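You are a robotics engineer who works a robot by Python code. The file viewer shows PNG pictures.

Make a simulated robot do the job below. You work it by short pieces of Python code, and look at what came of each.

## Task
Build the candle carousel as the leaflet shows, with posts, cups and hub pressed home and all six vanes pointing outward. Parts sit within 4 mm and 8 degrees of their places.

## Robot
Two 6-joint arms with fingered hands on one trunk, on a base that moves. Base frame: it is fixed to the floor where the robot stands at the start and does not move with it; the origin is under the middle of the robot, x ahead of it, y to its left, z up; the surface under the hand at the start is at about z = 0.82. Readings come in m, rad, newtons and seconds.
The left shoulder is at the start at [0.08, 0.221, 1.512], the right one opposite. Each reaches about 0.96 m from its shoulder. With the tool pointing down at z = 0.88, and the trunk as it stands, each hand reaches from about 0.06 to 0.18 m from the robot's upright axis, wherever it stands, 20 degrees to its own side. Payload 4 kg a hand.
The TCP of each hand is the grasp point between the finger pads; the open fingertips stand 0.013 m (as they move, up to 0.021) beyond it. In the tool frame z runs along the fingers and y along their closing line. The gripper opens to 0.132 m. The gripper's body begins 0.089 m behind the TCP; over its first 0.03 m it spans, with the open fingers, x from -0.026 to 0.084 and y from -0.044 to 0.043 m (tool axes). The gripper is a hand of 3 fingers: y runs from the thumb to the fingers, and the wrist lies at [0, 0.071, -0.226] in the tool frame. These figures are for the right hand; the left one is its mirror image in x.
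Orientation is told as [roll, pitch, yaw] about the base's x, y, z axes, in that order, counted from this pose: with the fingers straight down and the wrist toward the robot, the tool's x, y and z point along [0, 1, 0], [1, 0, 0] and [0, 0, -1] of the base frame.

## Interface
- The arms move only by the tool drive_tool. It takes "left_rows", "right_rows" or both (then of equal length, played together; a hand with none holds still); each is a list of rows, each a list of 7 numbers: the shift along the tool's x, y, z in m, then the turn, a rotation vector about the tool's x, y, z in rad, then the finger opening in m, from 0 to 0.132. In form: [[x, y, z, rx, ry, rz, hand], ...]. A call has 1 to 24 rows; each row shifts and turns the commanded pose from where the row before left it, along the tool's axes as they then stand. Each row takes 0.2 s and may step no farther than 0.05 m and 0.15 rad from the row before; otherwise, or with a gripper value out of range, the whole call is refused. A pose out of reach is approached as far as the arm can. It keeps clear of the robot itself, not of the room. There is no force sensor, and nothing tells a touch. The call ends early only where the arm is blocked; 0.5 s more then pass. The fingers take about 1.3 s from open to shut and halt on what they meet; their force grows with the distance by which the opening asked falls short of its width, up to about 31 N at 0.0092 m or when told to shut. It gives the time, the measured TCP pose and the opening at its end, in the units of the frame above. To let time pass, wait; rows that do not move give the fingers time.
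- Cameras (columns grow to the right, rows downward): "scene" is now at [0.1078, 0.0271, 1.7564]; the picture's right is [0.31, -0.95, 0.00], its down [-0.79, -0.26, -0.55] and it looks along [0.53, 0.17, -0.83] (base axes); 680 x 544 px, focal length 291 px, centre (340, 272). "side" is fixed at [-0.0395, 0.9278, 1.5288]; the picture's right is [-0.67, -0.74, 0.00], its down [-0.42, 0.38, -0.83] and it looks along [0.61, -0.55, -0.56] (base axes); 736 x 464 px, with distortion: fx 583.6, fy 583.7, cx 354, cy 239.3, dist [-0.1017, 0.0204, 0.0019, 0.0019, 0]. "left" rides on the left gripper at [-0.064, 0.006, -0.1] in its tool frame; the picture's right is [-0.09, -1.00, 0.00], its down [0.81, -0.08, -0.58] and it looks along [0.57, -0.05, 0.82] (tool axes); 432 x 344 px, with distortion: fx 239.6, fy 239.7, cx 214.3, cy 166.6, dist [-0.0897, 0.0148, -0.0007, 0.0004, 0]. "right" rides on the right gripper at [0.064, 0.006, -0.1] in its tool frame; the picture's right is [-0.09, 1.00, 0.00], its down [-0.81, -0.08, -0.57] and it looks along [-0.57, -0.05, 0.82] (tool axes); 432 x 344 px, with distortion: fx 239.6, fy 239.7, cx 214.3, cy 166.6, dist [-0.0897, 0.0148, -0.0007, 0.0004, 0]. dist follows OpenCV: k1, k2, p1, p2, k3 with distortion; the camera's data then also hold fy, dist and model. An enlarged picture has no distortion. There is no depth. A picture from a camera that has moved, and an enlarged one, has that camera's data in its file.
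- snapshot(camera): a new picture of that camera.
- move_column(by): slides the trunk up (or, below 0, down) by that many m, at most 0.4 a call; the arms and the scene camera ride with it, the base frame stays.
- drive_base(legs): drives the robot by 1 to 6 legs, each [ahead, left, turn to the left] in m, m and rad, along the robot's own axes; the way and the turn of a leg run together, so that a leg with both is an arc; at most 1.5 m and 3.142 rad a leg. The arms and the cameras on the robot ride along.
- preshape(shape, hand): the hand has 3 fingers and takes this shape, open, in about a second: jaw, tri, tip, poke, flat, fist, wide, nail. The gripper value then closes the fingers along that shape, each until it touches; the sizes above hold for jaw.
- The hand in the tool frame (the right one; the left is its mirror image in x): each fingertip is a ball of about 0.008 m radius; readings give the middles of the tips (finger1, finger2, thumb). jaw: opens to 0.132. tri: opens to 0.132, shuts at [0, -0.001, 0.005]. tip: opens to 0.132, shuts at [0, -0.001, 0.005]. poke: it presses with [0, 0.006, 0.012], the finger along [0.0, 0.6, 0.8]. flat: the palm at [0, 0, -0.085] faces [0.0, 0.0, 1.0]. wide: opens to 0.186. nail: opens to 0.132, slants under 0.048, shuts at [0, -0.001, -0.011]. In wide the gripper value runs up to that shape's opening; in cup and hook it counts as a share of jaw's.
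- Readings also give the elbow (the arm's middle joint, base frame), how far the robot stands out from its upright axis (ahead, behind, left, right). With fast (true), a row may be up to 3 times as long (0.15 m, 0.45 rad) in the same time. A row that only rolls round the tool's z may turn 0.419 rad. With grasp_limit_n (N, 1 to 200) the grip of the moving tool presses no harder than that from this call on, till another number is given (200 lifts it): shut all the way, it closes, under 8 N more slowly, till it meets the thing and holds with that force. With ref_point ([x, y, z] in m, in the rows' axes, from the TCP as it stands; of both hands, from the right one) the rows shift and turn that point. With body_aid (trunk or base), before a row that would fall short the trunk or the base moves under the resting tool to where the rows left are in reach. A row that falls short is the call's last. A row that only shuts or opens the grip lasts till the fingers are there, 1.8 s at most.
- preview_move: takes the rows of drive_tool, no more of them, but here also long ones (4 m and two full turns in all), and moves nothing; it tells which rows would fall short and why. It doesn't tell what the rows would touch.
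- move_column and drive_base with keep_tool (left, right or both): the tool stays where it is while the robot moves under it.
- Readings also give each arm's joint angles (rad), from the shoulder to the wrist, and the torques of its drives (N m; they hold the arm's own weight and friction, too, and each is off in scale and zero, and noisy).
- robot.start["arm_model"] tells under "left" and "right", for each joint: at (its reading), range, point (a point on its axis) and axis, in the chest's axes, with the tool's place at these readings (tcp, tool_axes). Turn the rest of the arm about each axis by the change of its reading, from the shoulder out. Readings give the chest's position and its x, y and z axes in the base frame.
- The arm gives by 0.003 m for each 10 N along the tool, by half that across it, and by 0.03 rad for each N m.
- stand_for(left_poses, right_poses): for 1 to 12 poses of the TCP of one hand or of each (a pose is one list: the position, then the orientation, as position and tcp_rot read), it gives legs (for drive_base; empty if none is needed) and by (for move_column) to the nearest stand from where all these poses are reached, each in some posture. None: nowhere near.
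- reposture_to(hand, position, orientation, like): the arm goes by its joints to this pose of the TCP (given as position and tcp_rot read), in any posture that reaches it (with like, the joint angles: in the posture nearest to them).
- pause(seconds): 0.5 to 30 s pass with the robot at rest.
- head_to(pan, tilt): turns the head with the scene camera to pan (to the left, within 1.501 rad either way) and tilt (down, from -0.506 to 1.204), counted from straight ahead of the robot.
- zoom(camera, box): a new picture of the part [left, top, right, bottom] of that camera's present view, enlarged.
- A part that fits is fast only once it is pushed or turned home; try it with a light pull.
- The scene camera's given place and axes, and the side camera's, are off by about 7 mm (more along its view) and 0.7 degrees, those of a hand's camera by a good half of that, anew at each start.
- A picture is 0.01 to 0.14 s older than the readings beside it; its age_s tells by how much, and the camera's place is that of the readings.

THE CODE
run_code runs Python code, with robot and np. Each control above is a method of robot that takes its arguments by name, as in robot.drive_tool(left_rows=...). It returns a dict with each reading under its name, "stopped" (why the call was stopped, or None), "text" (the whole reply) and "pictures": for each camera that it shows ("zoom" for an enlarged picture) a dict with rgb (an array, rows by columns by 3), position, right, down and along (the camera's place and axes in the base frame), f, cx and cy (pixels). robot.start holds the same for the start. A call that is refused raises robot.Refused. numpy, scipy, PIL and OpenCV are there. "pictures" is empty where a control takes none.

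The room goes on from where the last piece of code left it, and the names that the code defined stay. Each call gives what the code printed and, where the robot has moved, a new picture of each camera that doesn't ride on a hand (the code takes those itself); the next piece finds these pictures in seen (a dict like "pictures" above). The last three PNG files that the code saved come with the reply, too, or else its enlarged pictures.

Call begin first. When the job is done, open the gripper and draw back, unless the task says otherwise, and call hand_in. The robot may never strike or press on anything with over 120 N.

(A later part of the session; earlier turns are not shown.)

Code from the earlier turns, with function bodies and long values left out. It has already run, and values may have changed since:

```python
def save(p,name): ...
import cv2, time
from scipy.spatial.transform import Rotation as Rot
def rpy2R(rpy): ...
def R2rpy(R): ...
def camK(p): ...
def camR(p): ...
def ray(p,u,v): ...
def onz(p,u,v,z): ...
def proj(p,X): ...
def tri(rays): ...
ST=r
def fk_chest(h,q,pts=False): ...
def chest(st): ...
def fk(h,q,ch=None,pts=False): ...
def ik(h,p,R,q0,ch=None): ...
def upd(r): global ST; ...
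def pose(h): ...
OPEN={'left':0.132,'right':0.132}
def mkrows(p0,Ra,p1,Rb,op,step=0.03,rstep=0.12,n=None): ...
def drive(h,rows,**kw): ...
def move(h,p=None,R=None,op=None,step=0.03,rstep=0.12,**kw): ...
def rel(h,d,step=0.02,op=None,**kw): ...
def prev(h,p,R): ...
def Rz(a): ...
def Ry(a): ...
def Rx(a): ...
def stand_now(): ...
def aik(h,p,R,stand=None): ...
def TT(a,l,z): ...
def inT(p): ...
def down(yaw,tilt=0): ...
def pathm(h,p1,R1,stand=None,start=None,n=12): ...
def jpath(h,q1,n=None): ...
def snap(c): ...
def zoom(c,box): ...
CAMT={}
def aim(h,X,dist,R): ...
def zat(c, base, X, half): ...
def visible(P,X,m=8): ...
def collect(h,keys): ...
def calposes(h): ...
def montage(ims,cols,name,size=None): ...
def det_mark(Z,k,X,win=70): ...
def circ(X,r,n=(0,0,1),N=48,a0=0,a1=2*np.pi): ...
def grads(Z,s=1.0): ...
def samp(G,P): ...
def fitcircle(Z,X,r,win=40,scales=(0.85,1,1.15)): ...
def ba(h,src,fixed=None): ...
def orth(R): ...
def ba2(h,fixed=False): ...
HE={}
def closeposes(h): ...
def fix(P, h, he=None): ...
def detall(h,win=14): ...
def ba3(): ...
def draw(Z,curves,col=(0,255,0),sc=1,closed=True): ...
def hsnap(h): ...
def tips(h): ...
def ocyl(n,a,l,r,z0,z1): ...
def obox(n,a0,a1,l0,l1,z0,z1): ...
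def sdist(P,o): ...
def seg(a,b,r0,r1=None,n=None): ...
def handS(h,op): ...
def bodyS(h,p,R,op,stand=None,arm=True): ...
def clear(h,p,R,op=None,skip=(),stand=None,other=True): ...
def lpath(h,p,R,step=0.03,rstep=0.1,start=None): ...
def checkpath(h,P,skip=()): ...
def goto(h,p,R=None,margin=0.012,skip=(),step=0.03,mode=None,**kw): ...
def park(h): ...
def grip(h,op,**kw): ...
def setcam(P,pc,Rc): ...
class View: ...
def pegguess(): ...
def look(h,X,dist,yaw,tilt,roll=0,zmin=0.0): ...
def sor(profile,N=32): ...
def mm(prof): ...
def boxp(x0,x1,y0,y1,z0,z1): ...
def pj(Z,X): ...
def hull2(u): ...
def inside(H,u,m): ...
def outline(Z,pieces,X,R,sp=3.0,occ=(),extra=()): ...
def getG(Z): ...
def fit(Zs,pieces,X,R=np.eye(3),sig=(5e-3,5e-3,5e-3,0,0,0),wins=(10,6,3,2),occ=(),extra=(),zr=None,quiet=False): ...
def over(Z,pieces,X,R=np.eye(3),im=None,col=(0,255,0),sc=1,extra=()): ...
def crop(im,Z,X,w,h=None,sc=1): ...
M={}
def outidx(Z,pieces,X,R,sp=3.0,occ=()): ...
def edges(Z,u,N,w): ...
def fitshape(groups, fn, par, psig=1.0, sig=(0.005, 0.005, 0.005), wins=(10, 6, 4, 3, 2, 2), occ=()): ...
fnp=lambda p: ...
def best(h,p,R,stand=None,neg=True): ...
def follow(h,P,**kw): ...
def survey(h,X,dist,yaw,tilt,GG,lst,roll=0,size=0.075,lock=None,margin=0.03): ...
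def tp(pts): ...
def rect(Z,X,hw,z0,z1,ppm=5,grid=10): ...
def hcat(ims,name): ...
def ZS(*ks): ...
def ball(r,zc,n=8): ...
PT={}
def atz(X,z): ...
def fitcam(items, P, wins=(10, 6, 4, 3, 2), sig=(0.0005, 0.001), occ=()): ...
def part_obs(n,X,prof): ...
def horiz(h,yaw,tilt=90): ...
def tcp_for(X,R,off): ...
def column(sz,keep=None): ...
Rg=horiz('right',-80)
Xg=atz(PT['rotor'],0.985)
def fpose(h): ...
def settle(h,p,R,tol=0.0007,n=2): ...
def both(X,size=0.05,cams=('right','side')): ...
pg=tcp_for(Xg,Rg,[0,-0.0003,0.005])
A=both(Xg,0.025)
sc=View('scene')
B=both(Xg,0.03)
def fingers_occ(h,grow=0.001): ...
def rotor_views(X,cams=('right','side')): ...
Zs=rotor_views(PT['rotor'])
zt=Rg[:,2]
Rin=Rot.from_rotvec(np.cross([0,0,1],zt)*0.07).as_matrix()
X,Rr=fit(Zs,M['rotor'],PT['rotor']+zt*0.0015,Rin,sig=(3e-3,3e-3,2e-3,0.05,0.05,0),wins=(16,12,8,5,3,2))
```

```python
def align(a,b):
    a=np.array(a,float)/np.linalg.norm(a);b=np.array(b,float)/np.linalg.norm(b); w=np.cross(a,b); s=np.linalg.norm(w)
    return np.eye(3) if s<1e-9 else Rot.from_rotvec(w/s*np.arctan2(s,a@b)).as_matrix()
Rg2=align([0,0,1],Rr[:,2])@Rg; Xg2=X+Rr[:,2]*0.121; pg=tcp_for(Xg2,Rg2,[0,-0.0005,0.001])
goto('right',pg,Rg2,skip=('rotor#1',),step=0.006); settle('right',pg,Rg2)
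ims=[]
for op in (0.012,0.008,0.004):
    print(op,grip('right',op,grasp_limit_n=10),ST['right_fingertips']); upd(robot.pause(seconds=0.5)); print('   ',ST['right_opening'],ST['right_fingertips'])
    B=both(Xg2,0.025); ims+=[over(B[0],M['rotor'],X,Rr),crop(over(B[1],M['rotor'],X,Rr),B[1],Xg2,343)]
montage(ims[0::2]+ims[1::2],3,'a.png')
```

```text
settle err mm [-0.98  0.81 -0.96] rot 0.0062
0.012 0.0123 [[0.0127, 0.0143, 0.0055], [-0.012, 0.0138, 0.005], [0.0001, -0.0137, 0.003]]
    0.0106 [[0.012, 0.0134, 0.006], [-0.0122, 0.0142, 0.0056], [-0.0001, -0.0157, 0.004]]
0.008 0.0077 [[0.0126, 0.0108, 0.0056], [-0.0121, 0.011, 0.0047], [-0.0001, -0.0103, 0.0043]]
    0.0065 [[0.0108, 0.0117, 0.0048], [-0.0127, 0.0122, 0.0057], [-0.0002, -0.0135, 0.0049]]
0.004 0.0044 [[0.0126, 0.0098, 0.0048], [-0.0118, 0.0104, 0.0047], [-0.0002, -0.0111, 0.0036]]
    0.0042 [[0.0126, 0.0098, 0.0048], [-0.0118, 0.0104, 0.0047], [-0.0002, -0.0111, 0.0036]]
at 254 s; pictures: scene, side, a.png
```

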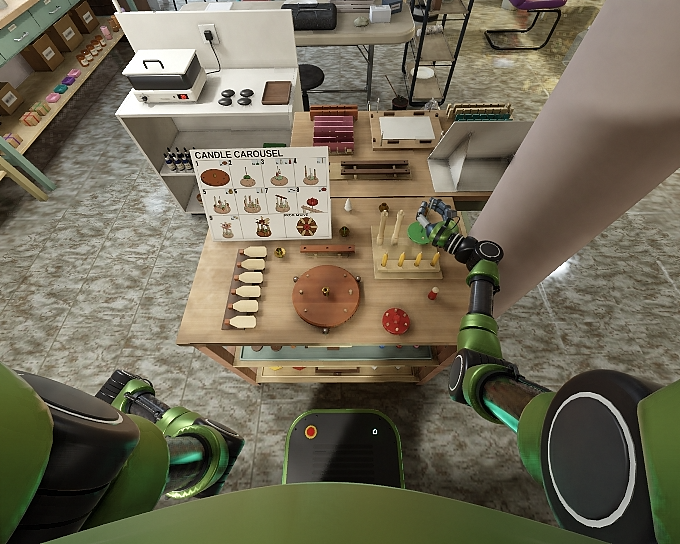

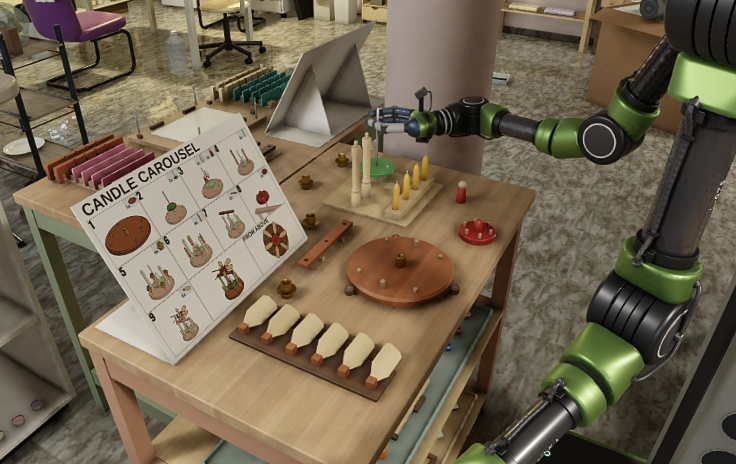

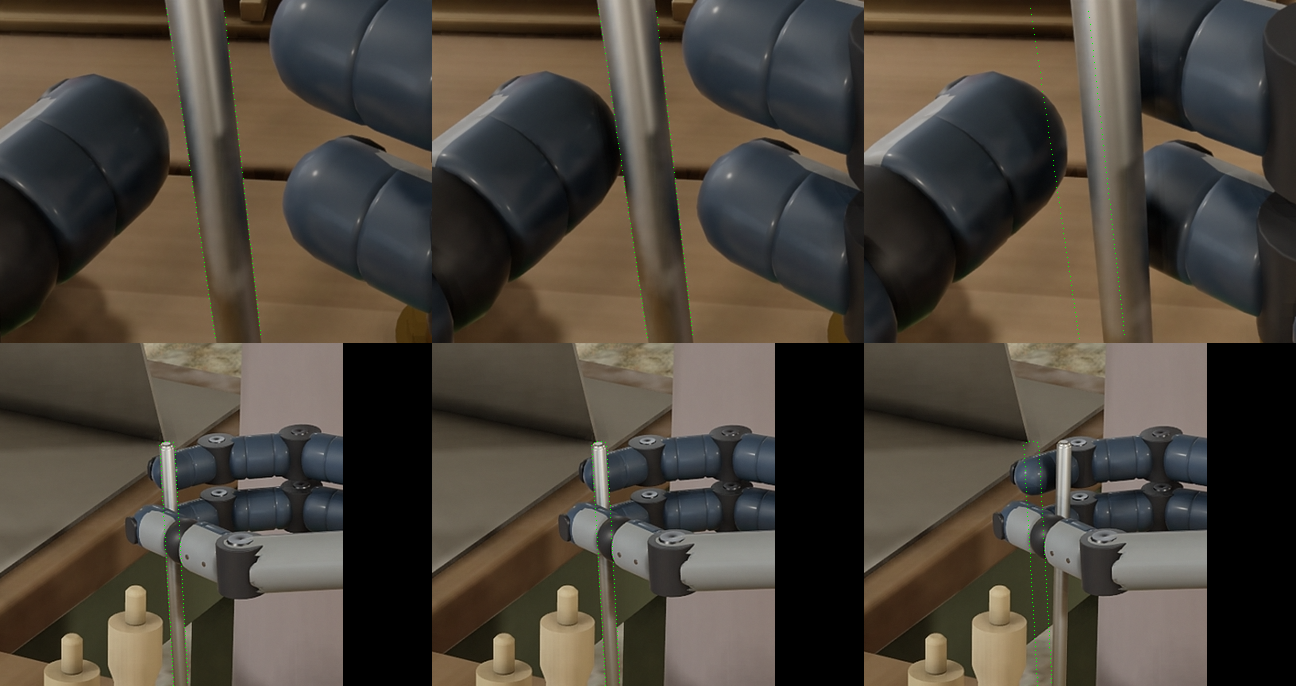

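```python
grip('right',0.02); upd(robot.pause(seconds=0.5))
Zs=rotor_views(PT['rotor'])
X,Rr=fit(Zs,M['rotor'],PT['rotor'],np.eye(3),sig=(3e-3,3e-3,2e-3,0.05,0.05,0),wins=(20,16,12,8,5,3,2))
hcat([over(Z,M['rotor'],X,Rr) for Z in Zs[:2]+Zs[3:]],'a.png')
```

```text
fit [ 0.851  -0.2735  0.8652] axis [-0.0073  0.0012  1.    ] n [534, 296, 248, 196] med px 0.35
at 256 s; pictures: scene, side, a.png
```

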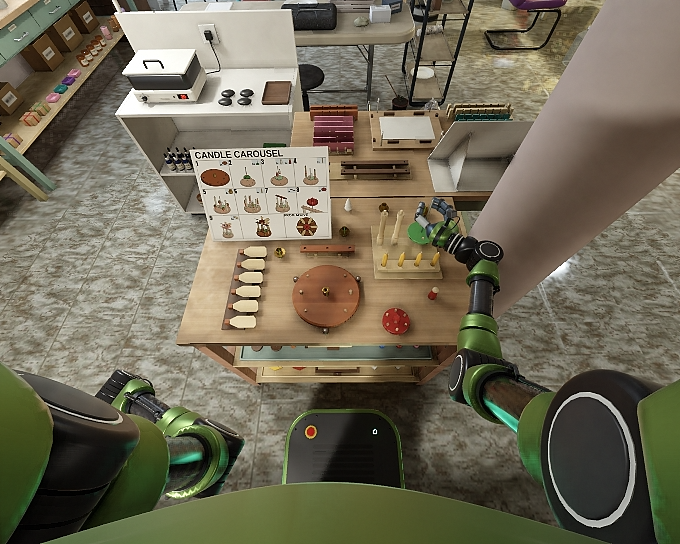

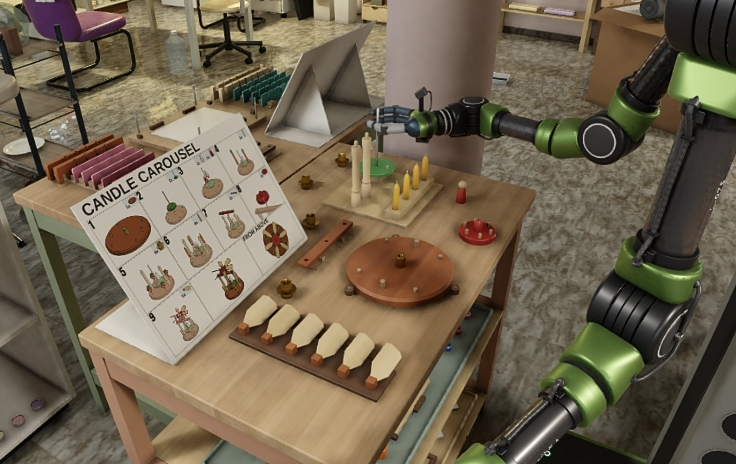

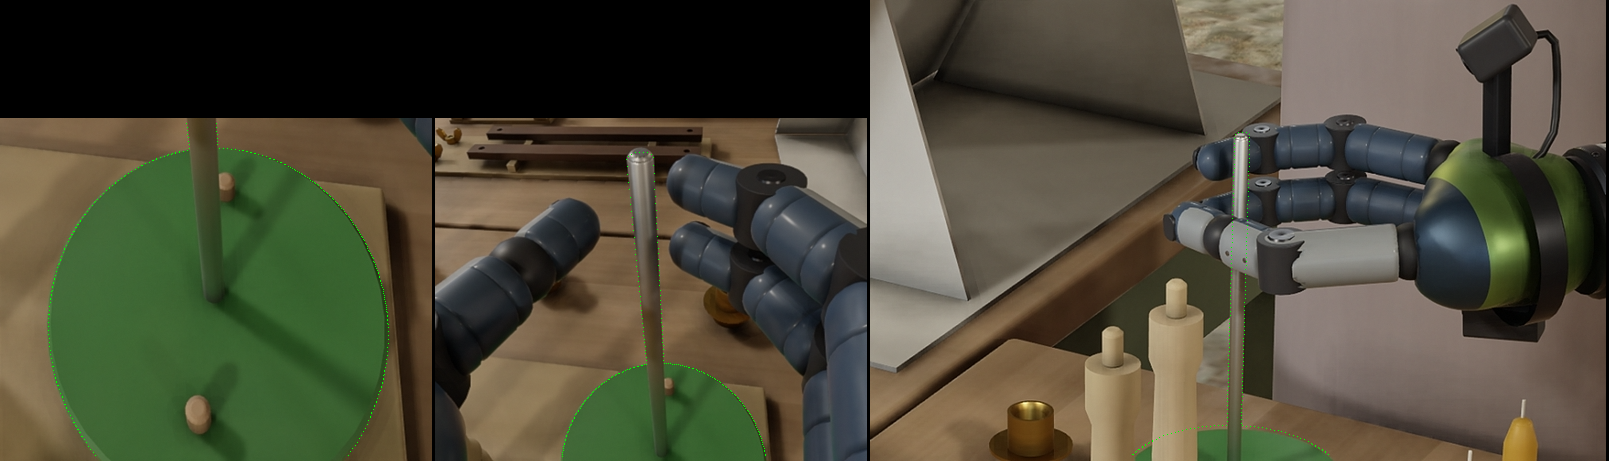

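```python
Xg=X+Rr[:,2]*0.121; pg=tcp_for(Xg,Rg,[0,-0.0005,0.004])
goto('right',pg,Rg,skip=('rotor#1',),step=0.006); t,Rm=settle('right',pg,Rg); print('rod in tool',Rm.T@(Xg-t))
ims=[]
for op in (0.0115,0.0075,0.0035):
    print(op,grip('right',op,grasp_limit_n=10),ST['right_fingertips']); upd(robot.pause(seconds=0.5)); print('   ',ST['right_opening'],ST['right_fingertips'])
    B=both(Xg,0.025); ims+=[over(B[0],M['rotor'],X,Rr),crop(over(B[1],M['rotor'],X,Rr),B[1],Xg,343)]
montage(ims[0::2]+ims[1::2],3,'a.png')
```

```text
settle err mm [-1.28  0.18  0.89] rot 0.0045
rod in tool [ 0.0009 -0.0009  0.0028]
0.0115 0.0118 [[0.012, 0.0135, 0.0047], [-0.0122, 0.0119, 0.005], [0.0002, -0.0127, 0.0025]]
    0.0126 [[0.0121, 0.0144, 0.0049], [-0.0119, 0.0139, 0.0048], [0.0003, -0.0147, 0.0038]]
0.0075 0.0075 [[0.0119, 0.0098, 0.0041], [-0.0118, 0.01, 0.0042], [0.0, -0.0094, 0.0029]]
    0.0059 [[0.013, 0.0112, 0.005], [-0.0114, 0.0106, 0.005], [-0.0001, -0.0112, 0.0036]]
0.0035 0.005 [[0.0117, 0.0109, 0.0049], [-0.0116, 0.0093, 0.0046], [0.0001, -0.009, 0.0024]]
    0.0043 [[0.0117, 0.0095, 0.005], [-0.0116, 0.0093, 0.0046], [-0.0003, -0.0093, 0.0023]]
at 262 s; pictures: scene, side, a.png
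```

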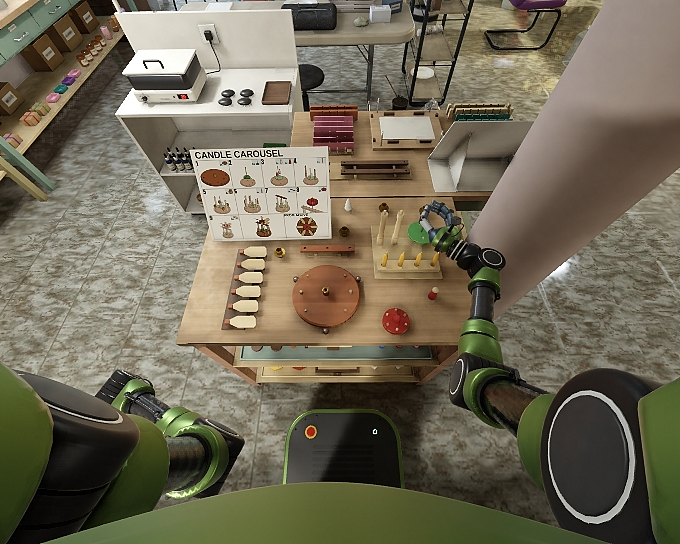

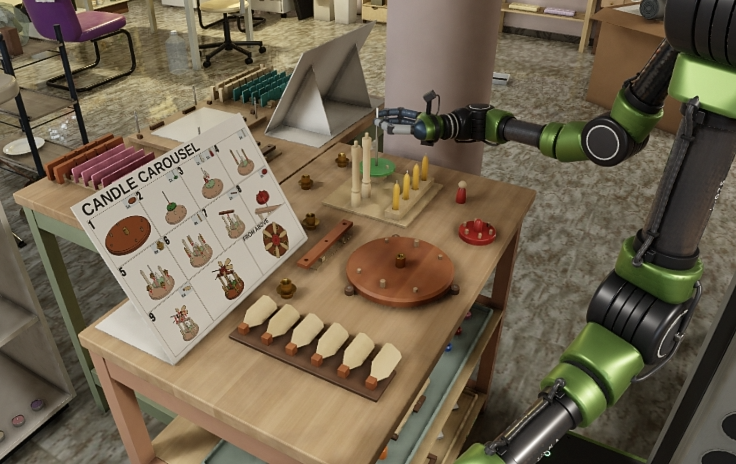

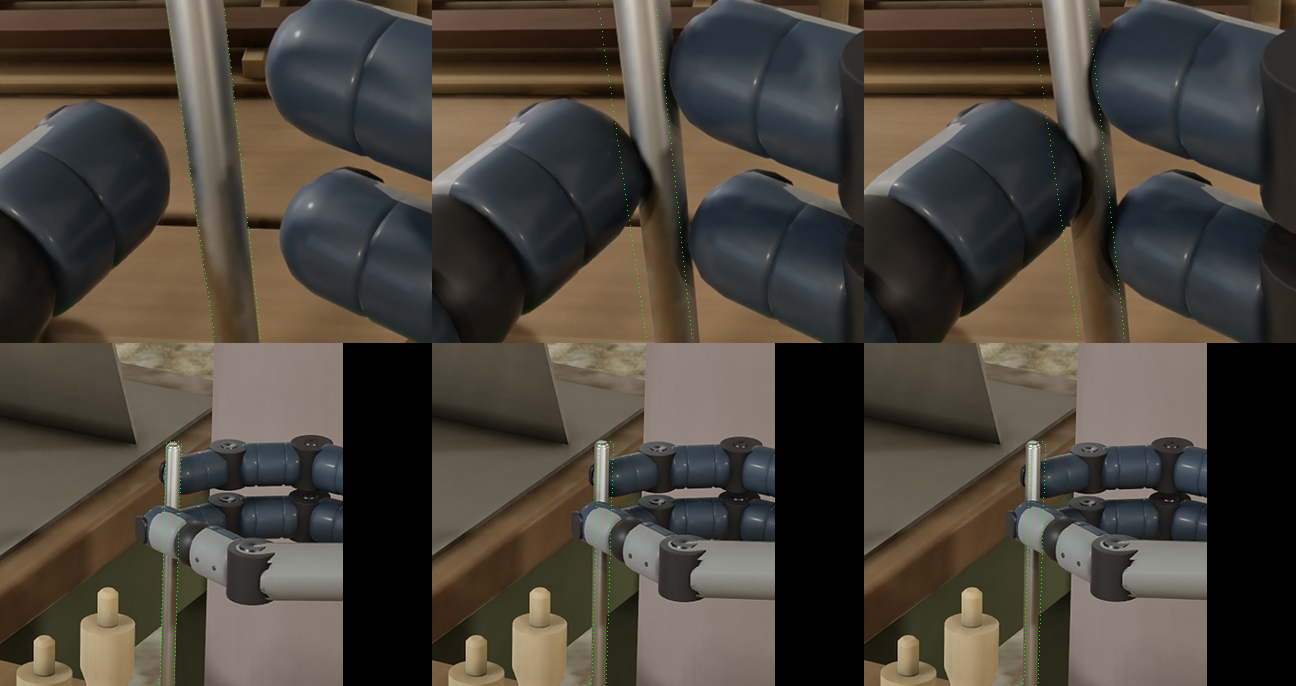

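```python
def inhand(h,X,R):
    t,Rm=fpose(h); o=Rm.T@(X-t); ax=Rm.T@R[:,2]; return o,Rm.T@R
X1,R1=fit(rotor_views(X),M['rotor'],X,Rr,sig=(3e-3,3e-3,2e-3,0.05,0.05,0),wins=(12,8,5,3,2))
o,Rh=inhand('right',X1,R1); print(o,Rh[:,2],'rod at x=0:',o-Rh[:,2]*o[0]/Rh[0,2])
rel('right',[0,0,0.012],step=0.004)
t,Rm=fpose('right'); Zs=rotor_views(t+Rm@o)
X1,R1=fit(Zs,M['rotor'],t+Rm@o,Rm@Rh,sig=(3e-3,3e-3,5e-3,0.05,0.05,0),wins=(20,12,8,5,3,2))
o,Rh=inhand('right',X1,R1); print(o,Rh[:,2],'rod at x=0:',o-Rh[:,2]*o[0]/Rh[0,2],ST['right_opening'])
hcat([over(Z,M['rotor'],X1,R1) for Z in Zs[:3]],'a.png')
```

```text
fit [ 0.8509 -0.2734  0.8647] axis [ 0.0074 -0.0046  1.    ] n [495, 278, 297, 241] med px 0.30
[-0.121  -0.0005  0.0053] [1.     0.0042 0.0045] rod at x=0: [0.     0.     0.0058]
  fit [ 0.8519 -0.2744  0.8774] axis [0.0046 0.0003 1.    ] n [501, 284, 200, 182] med px 0.24
[-0.1212 -0.      0.0062] [ 1.     -0.0014  0.0029] rod at x=0: [ 0.     -0.0002  0.0065] 0.0043
at 264 s; pictures: scene, side, a.png
```

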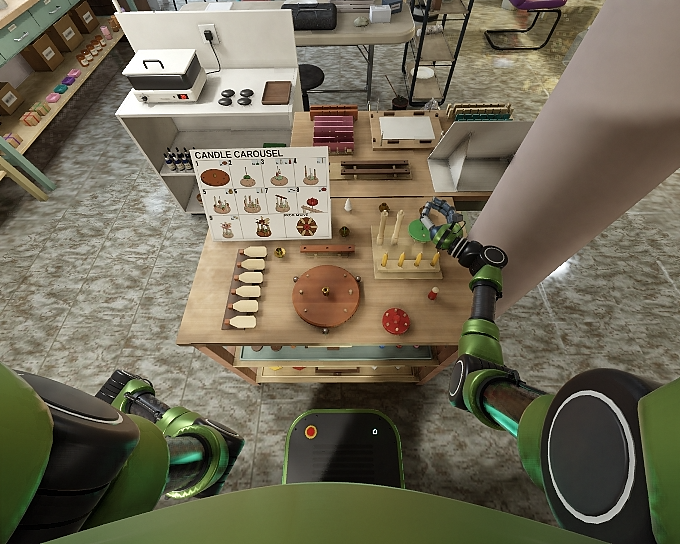

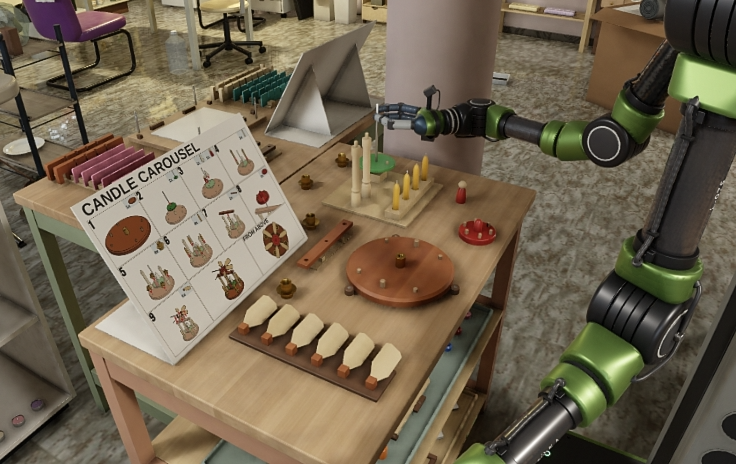

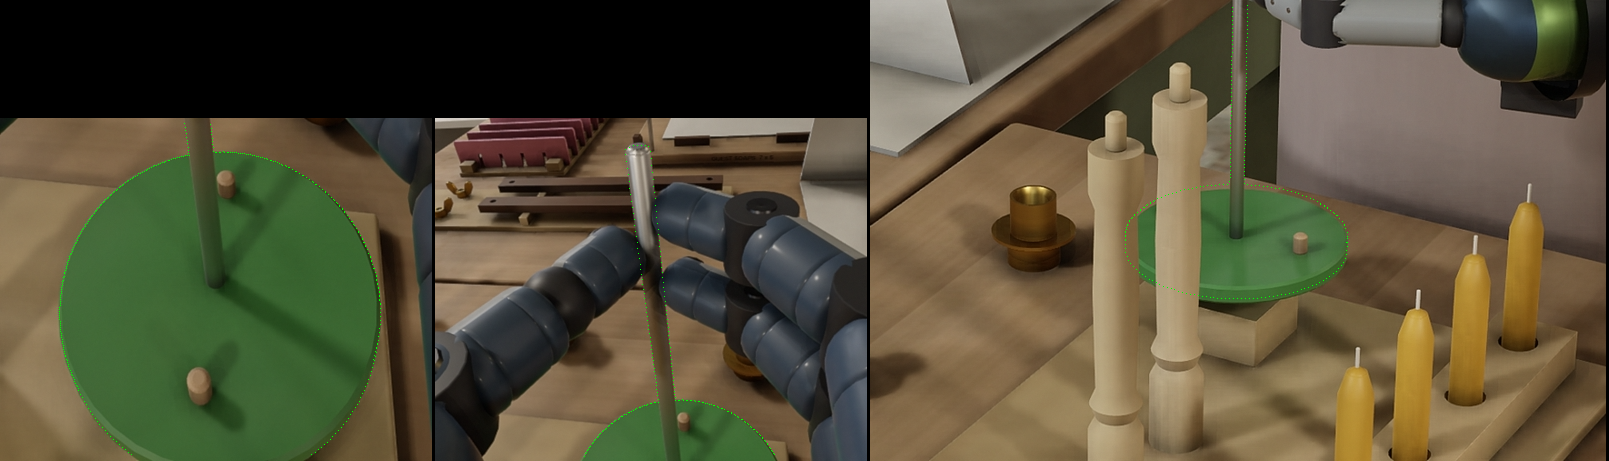

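```python
def toolof(h,P):
    c,C=CAMT[h]; R=camR(P)@C.T; return P['position']-R@c,R
def handfit(h,pieces,o,Rh,spots,sig=(2e-3,2e-3,2e-3,0.03,0.03,0),wins=(8,5,3,2),occ=True):
    v=View(h); t,Rm=toolof(h,v.P); X=t+Rm@o; R=Rm@Rh
    Zs=[v.z(X+R[:,2]*dz,float(np.clip(size*v.P['f']/np.linalg.norm(X+R[:,2]*dz-v.P['position']),36,150))) for dz,size in spots]
    X,R=fit(Zs,pieces,X,R,sig=sig,wins=wins,quiet=True,occ=fingers_occ(h) if occ else ())
    return Rm.T@(X-t),Rm.T@R,Zs,X,R
for i in range(3):
    o,Rh,Zs,X1,R1=handfit('right',M['rotor'],o,Rh,[(0,0.06),(0.12,0.045)]); print(ST['time_s'],o,Rh[:,2],'rod at x=0:',(o-Rh[:,2]*o[0]/Rh[0,2])*1000,ST['right_opening'])
    if i<2: upd(robot.pause(seconds=4))
hcat([over(Z,M['rotor'],X1,R1) for Z in Zs],'a.png')
```

```text
Traceback (most recent call last):
  File "code45", line 10, in <module>
    o,Rh,Zs,X1,R1=handfit('right',M['rotor'],o,Rh,[(0,0.06),(0.12,0.045)]); print(ST['time_s'],o,Rh[:,2],'rod at x=0:',(o-Rh[:,2]*o[0]/Rh[0,2])*1000,ST['right_opening'])
                  ~~~~~~~^^^^^^^^^^^^^^^^^^^^^^^^^^^^^^^^^^^^^^^^^^^^^^^^^
  File "code45", line 7, in handfit
    X,R=fit(Zs,pieces,X,R,sig=sig,wins=wins,quiet=True,occ=fingers_occ(h) if occ else ())
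        ~~~^^^^^^^^^^^^^^^^^^^^^^^^^^^^^^^^^^^^^^^^^^^^^^^^^^^^^^^^^^^^^^^^^^^^^^^^^^^^^^
  File "code28", line 49, in fit
    o=least_squares(f,x[free].copy(),loss='cauchy',f_scale=1.0,x_scale=1e-3); x[free]=o.x
  File "code28", line 48, in f
    return np.r_[np.concatenate([((pj(Z,P3@Rn.T+X0+x[:3])-e)*N).sum(1)*wt for Z,P3,N,e,wt in ob])/max(0.7,w/4),y/sig[free]*2]
                 ~~~~~~~~~~~~~~^^^^^^^^^^^^^^^^^^^^^^^^^^^^^^^^^^^^^^^^^^^^^^^^^^^^^^^^^^^^^^^^^^
ValueError: need at least one array to concatenate
at 264 s; pictures: 705_zoom.png, 706_zoom.png
```

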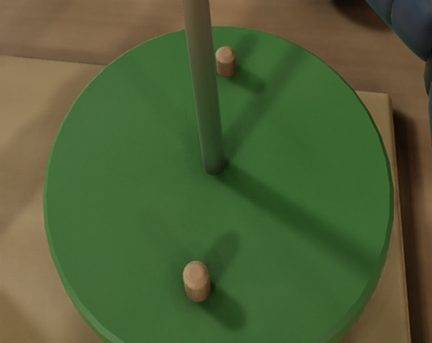

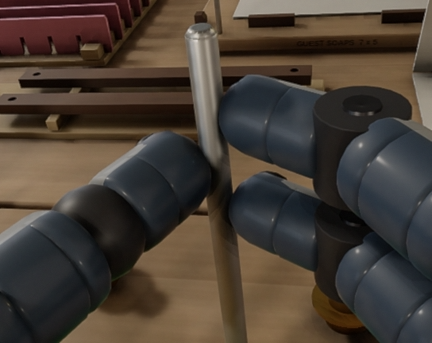

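```python
def fingers_occ(h,grow=0.0005):
    t,R=pose(h); S=handS(h,max(ST[h+'_opening'],0))
    d=np.array([[np.cos(a)*np.cos(b),np.sin(a)*np.cos(b),np.sin(b)] for a in np.linspace(0,6.283,10,endpoint=False) for b in np.linspace(-1.3,1.3,5)])
    return [(s[:3]+d*(s[3]+grow)*1.03)@R.T+t for s in S if s[2]>-0.06]
for i in range(3):
    o,Rh,Zs,X1,R1=handfit('right',M['rotor'],o,Rh,[(0,0.06),(0.12,0.045)]); print(ST['time_s'],o,Rh[:,2],'rod at x=0:',(o-Rh[:,2]*o[0]/Rh[0,2])*1000,ST['right_opening'])
    if i<2: upd(robot.pause(seconds=4))
hcat([over(Z,M['rotor'],X1,R1) for Z in Zs],'a.png')
```

```text
263.5 [-0.1206 -0.      0.0058] [ 1.     -0.0008  0.0061] rod at x=0: [ 0.     -0.1304  6.524 ] 0.0043
267.5 [-0.1205  0.0009  0.0026] [ 0.9999 -0.0059  0.0118] rod at x=0: [0.     0.2422 4.0412] 0.0031
271.5 [-0.1211  0.001   0.0025] [ 0.9996 -0.0074  0.0257] rod at x=0: [0.     0.1046 5.6126] 0.0031
at 272 s; pictures: scene, side, a.png
```

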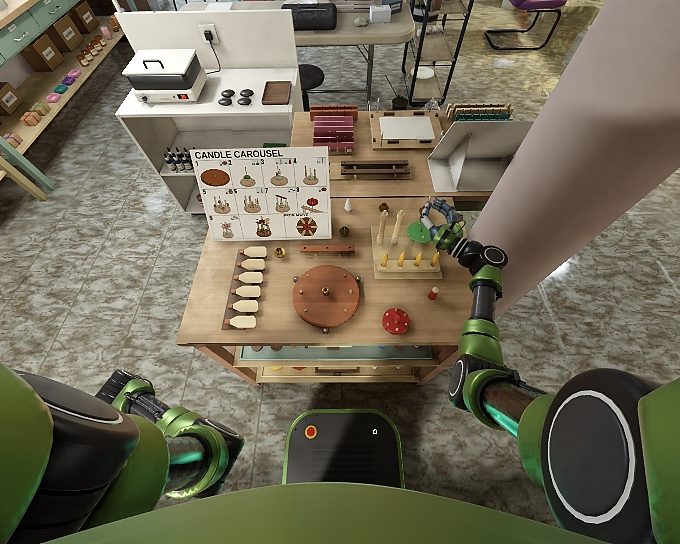

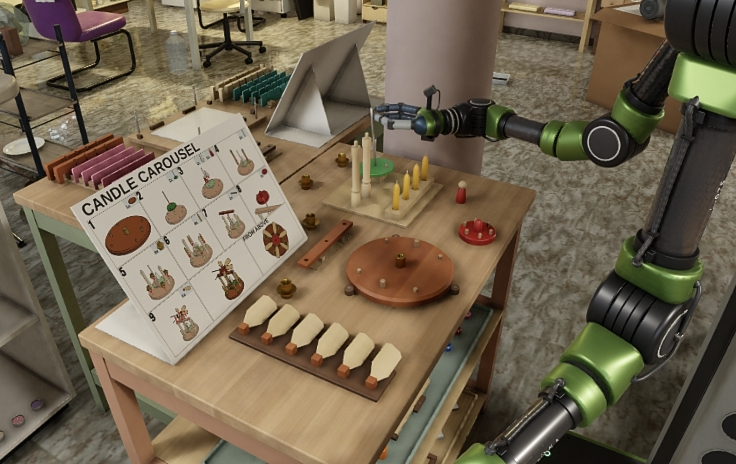

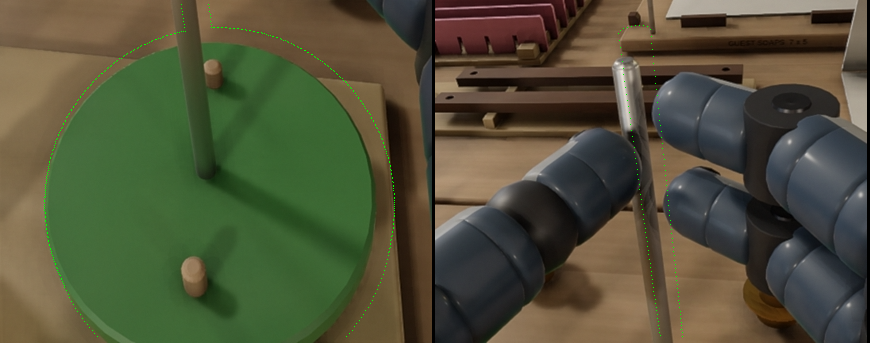

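```python
grip('right',0.03)
t,Rm=pose('right'); goto('right',t-Rm[:,2]*0.05,Rg,skip=('rotor#1',),step=0.015)
goto('right',TT(0.60,-0.06,1.12),horiz('right',-85,90))
upd(robot.preshape(shape='nail',hand='right')); OPEN['right']=0.132
upd(robot.head_to(pan=-0.05,tilt=1.0))
ims=[]
for op in (0.016,0.006):
    grip('right',op); upd(robot.pause(seconds=0.7)); print(ST['right_opening'],ST['right_fingertips'])
    t,Rm=pose('right'); c=t+Rm@np.array([0,0,-0.008])
    A=both(c,0.025,('right','scene','side')); ims+=[A[0]['rgb'],cv2.resize(crop(A[1]['rgb'],A[1],c,260),(520,520),interpolation=cv2.INTER_CUBIC),cv2.resize(crop(A[2]['rgb'],A[2],c,260),(520,520),interpolation=cv2.INTER_CUBIC)]
montage(ims,3,'a.png')
```

```text
0.0164 [[0.0114, 0.0156, -0.0107], [-0.0117, 0.0162, -0.011], [-0.0002, -0.0172, -0.0118]]
0.0053 [[0.0125, 0.0104, -0.0109], [-0.0118, 0.0107, -0.0115], [0.0006, -0.0118, -0.012]]
at 284 s; pictures: scene, side, a.png
```

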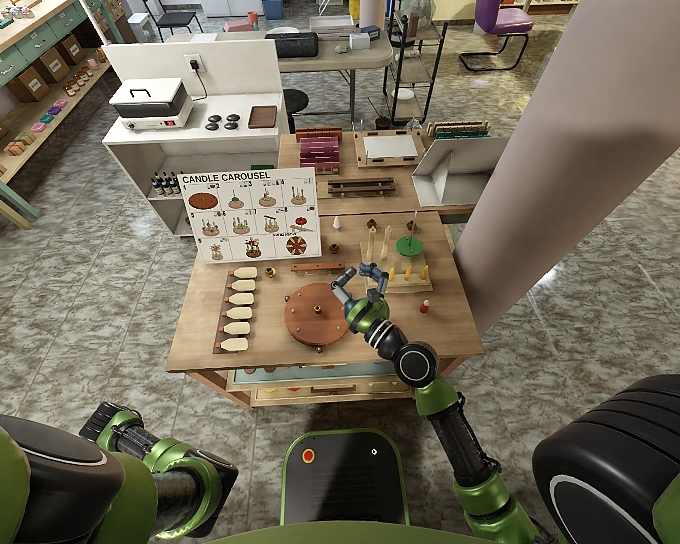

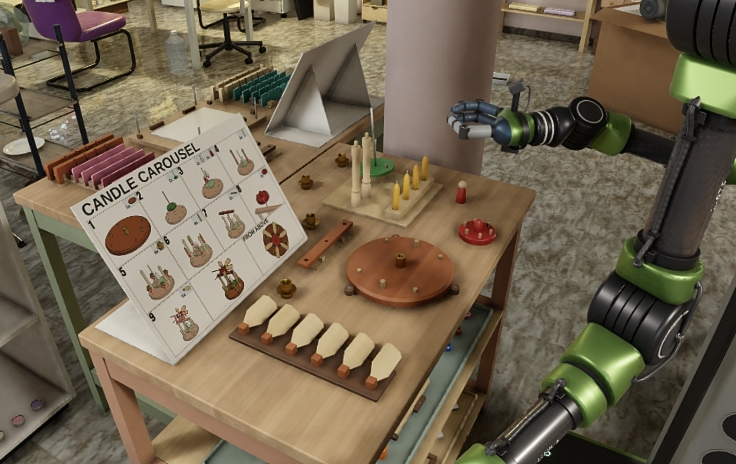

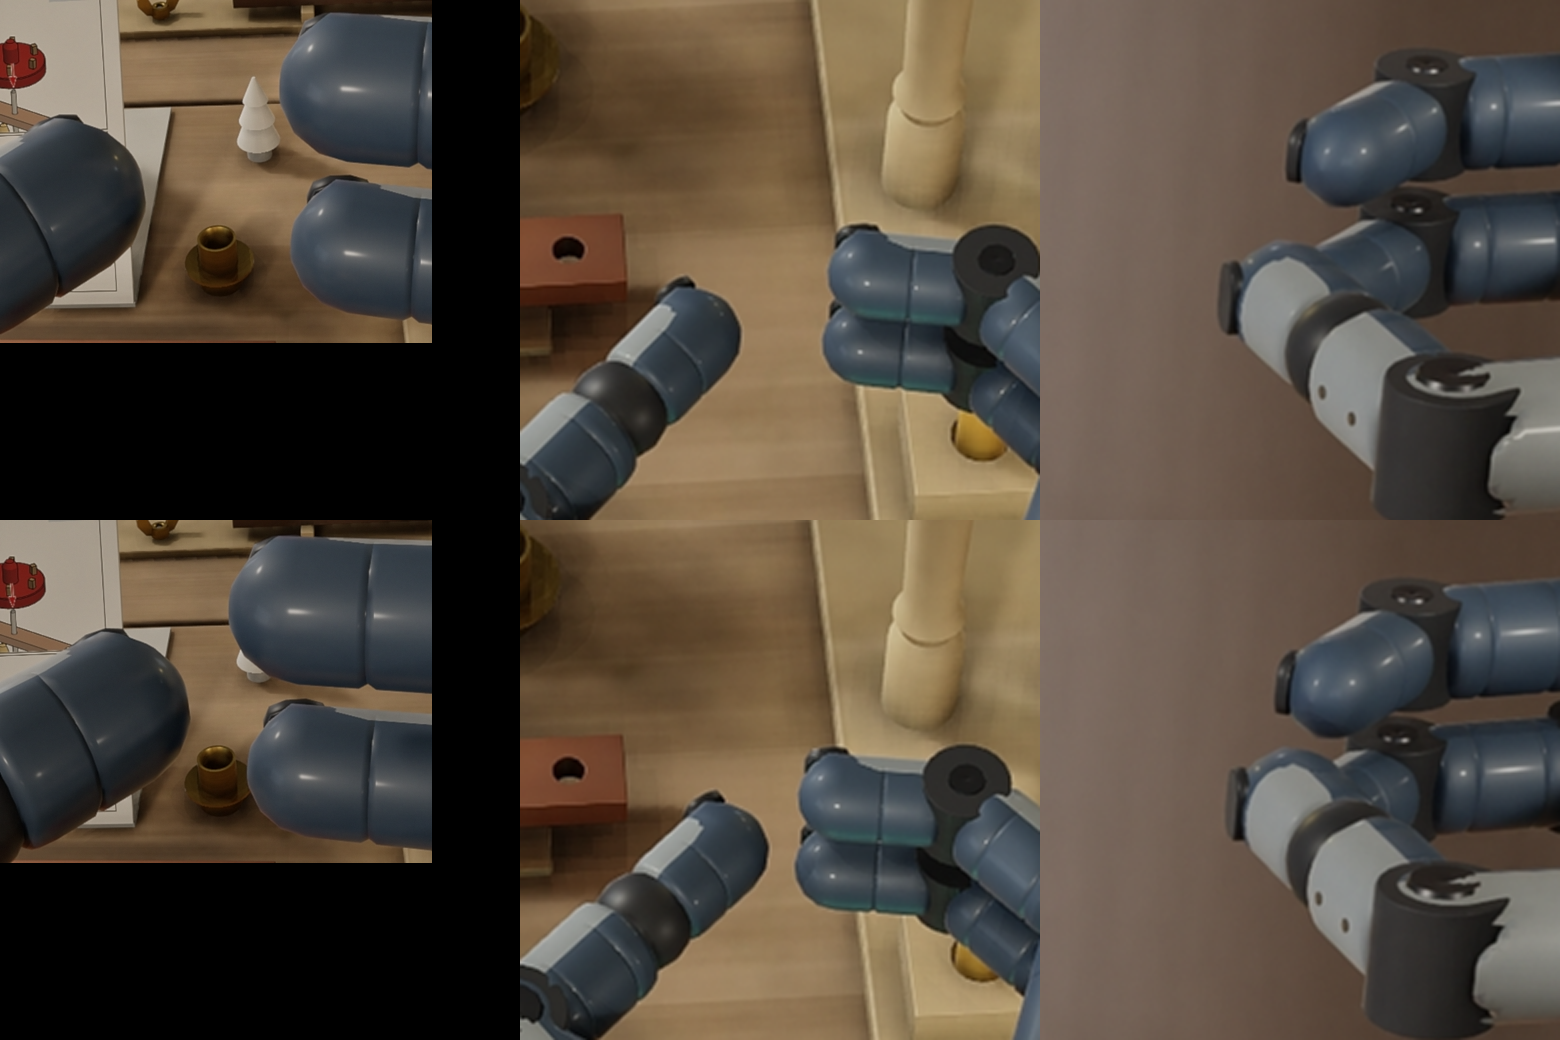

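```python
grip('right',0.03)
def measure_rotor(X,Rr,wins=(20,12,8,5,3,2)):
    Zs=rotor_views(X); X,Rr=fit(Zs,M['rotor'],X,Rr,sig=(4e-3,4e-3,2e-3,0.05,0.05,0),wins=wins); return X,Rr,Zs
goto('right',tcp_for(atz(PT['rotor'],0.99),Rg,[0,0,0.05]),Rg)
X,Rr,Zs=measure_rotor(PT['rotor']+Rg[:,2]*0.001,Rot.from_rotvec(np.cross([0,0,1],Rg[:,2])*0.04).as_matrix(),wins=(30,20,12,8,5,3,2))
hcat([over(Z,M['rotor'],X,Rr) for Z in Zs[:2]+Zs[3:]],'a.png')
```

```text
fit [ 0.8534 -0.2717  0.865 ] axis [0.0781 0.0248 0.9966] n [503, 219, 284, 244] med px 0.29
at 287 s; pictures: scene, side, a.png
```

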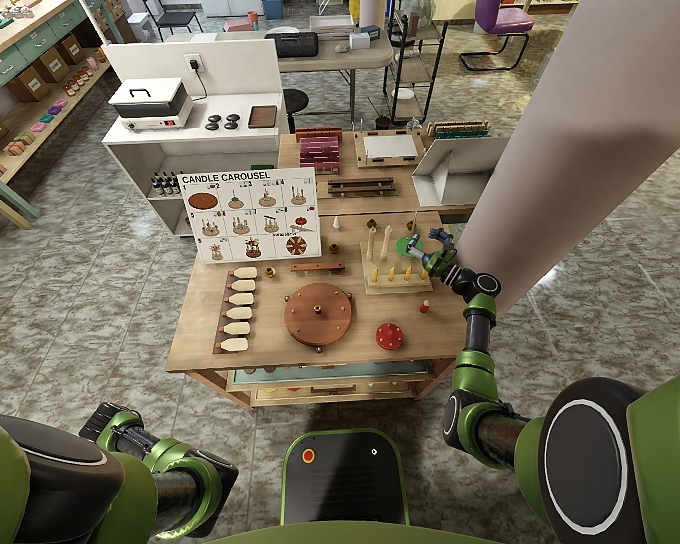

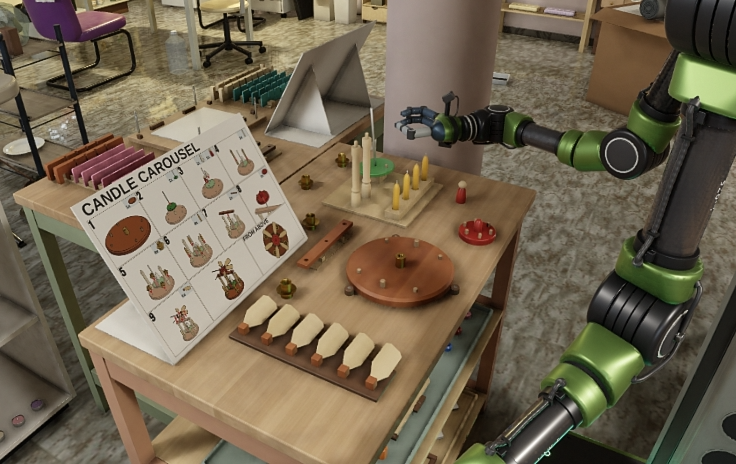

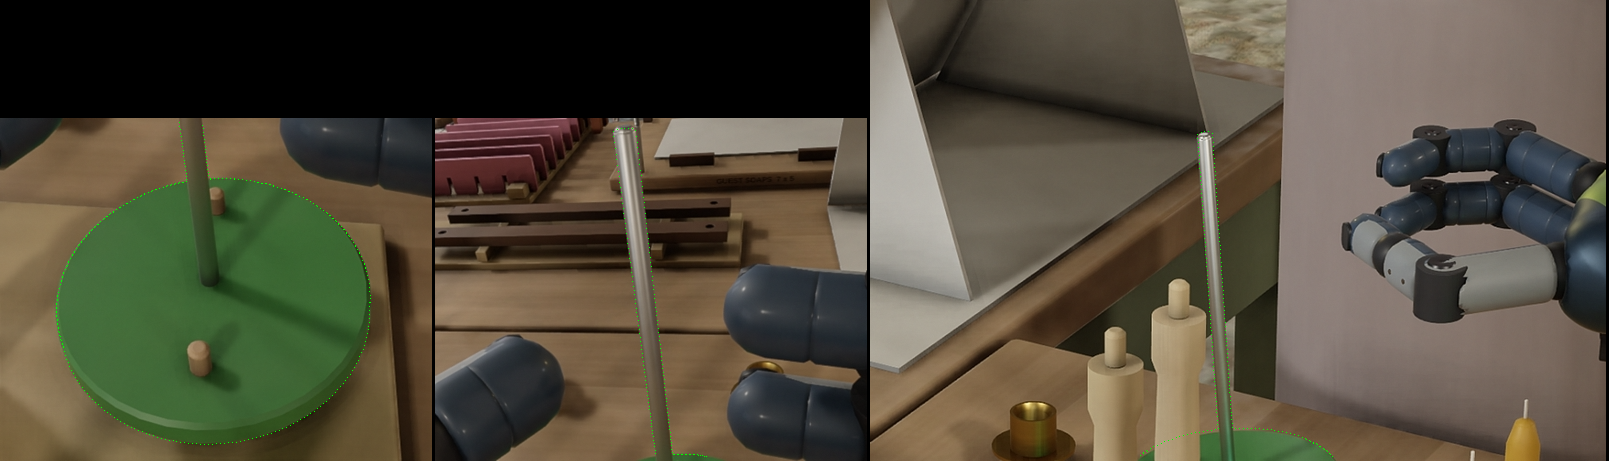

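```python
def rodat(X,Rr,z): return X+Rr[:,2]*(z-X[2])/Rr[2,2]
ZG=0.987
Xl=rodat(X,Rr,ZG); Xu=atz(PT['rotor'],ZG)
grip('right',0.024)
goto('right',tcp_for(Xl,Rg,[0,0,-0.024]),Rg,skip=('rotor#1',),step=0.012)
grip('right',0.002)
goto('right',tcp_for(Xu,Rg,[0,0,-0.0185]),Rg,skip=('rotor#1',),step=0.002)
upd(robot.pause(seconds=1)); grip('right',0.02); upd(robot.pause(seconds=1))
X,Rr,Zs=measure_rotor(PT['rotor'],np.eye(3),wins=(30,20,12,8,5,3,2))
hcat([over(Z,M['rotor'],X,Rr) for Z in Zs[:2]+Zs[3:]],'a.png')
```

```text
fit [ 0.8502 -0.2751  0.8642] axis [-0.0236 -0.0468  0.9986] n [509, 288, 275, 234] med px 0.26
at 297 s; pictures: scene, side, a.png
```

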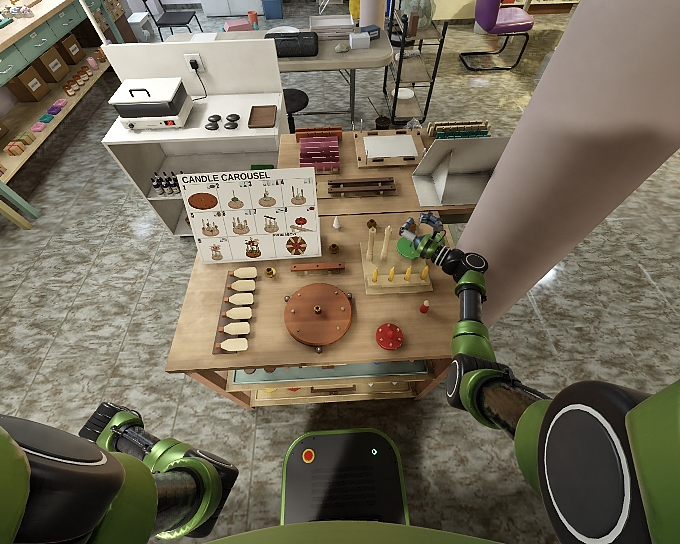

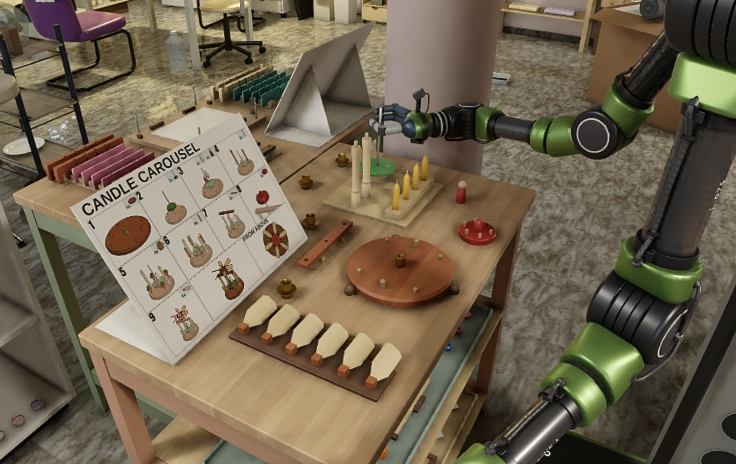

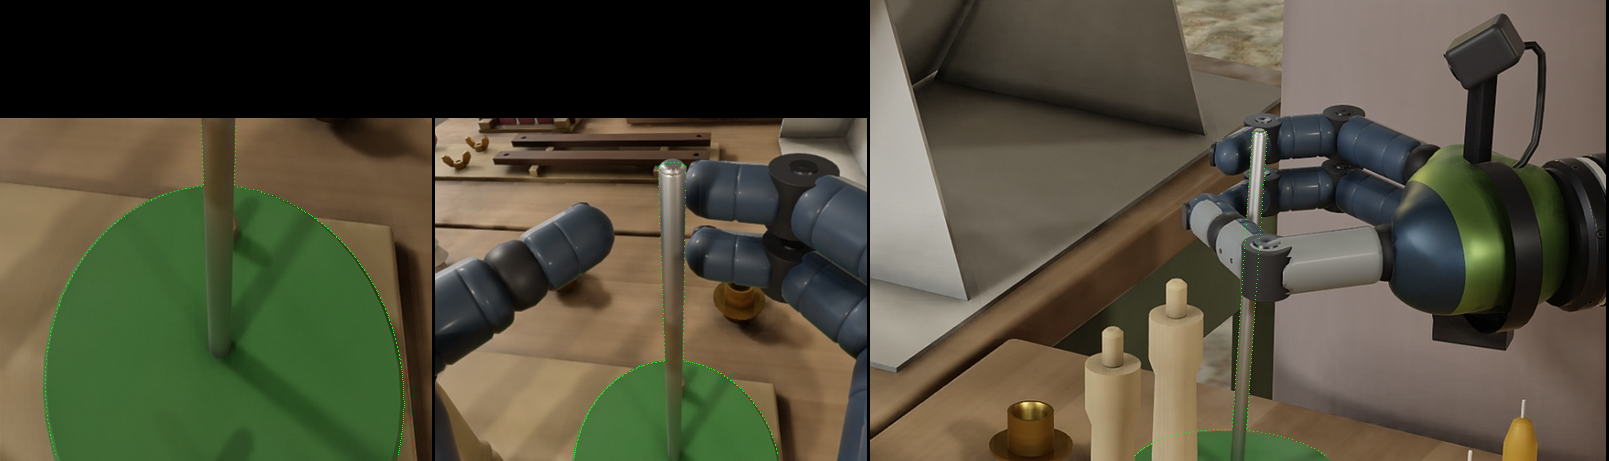

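```python
def rodstate(X,Rr,show=None):
    Zs=rotor_views(X); X,Rr=fit(Zs,M['rotor'],X,Rr,sig=(4e-3,4e-3,4e-3,0.05,0.05,0),wins=(20,12,8,5,3,2),quiet=True)
    o,Rh=inhand('right',X,Rr); print('t',ST['time_s'],'disc',inT(X),'axis',inT(Rr[:,2]),'| rod in tool',((o-Rh[:,2]*o[0]/Rh[0,2])*1000).round(1),'len',round(o[0]*1000,1),'op',ST['right_opening'],ST['right_fingertips'])
    if show is not None: show+=[over(Zs[1],M['rotor'],X,Rr),crop(over(Zs[-1],M['rotor'],X,Rr),Zs[-1],X+Rr[:,2]*0.12,343)]
    return X,Rr
Rg2=align([0,0,1],Rr[:,2])@Rg; Xg2=X+Rr[:,2]*0.121; pg=tcp_for(Xg2,Rg2,[0,-0.0003,-0.0075])
goto('right',pg,Rg2,skip=('rotor#1',),step=0.005); settle('right',pg,Rg2,n=1)
ims=[]
grip('right',0.011); upd(robot.pause(seconds=0.5)); X,Rr=rodstate(X,Rr,ims)
grip('right',0.003,grasp_limit_n=5); X,Rr=rodstate(X,Rr,ims)
upd(robot.pause(seconds=3)); X,Rr=rodstate(X,Rr,ims)
montage(ims[0::2]+ims[1::2],3,'a.png')
```

```text
settle err mm [ 0.59 -1.33 -0.6 ] rot 0.0076
t 301.2 disc [ 0.85   -0.275   0.8642] axis [-0.0213 -0.0475  0.9986] | rod in tool [ 0.   1.2 -7.1] len -121.6 op 0.0103 [[0.0121, 0.013, -0.0098], [-0.0118, 0.0137, -0.011], [-0.0004, -0.0139, -0.0111]]
t 302.6 disc [ 0.8502 -0.2747  0.8643] axis [-0.0148 -0.0388  0.9991] | rod in tool [ 0.   0.  -5.9] len -121.6 op 0.0031 [[0.0118, 0.0091, -0.0111], [-0.0119, 0.0102, -0.0112], [-0.0006, -0.0104, -0.0133]]
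t 305.6 disc [ 0.8504 -0.2748  0.8642] axis [-0.0098 -0.0399  0.9992] | rod in tool [ 0.   0.3 -5.1] len -121.6 op 0.0031 [[0.0121, 0.0092, -0.0103], [-0.0119, 0.0102, -0.0112], [-0.0001, -0.0113, -0.012]]
at 306 s; pictures: scene, side, a.png
```

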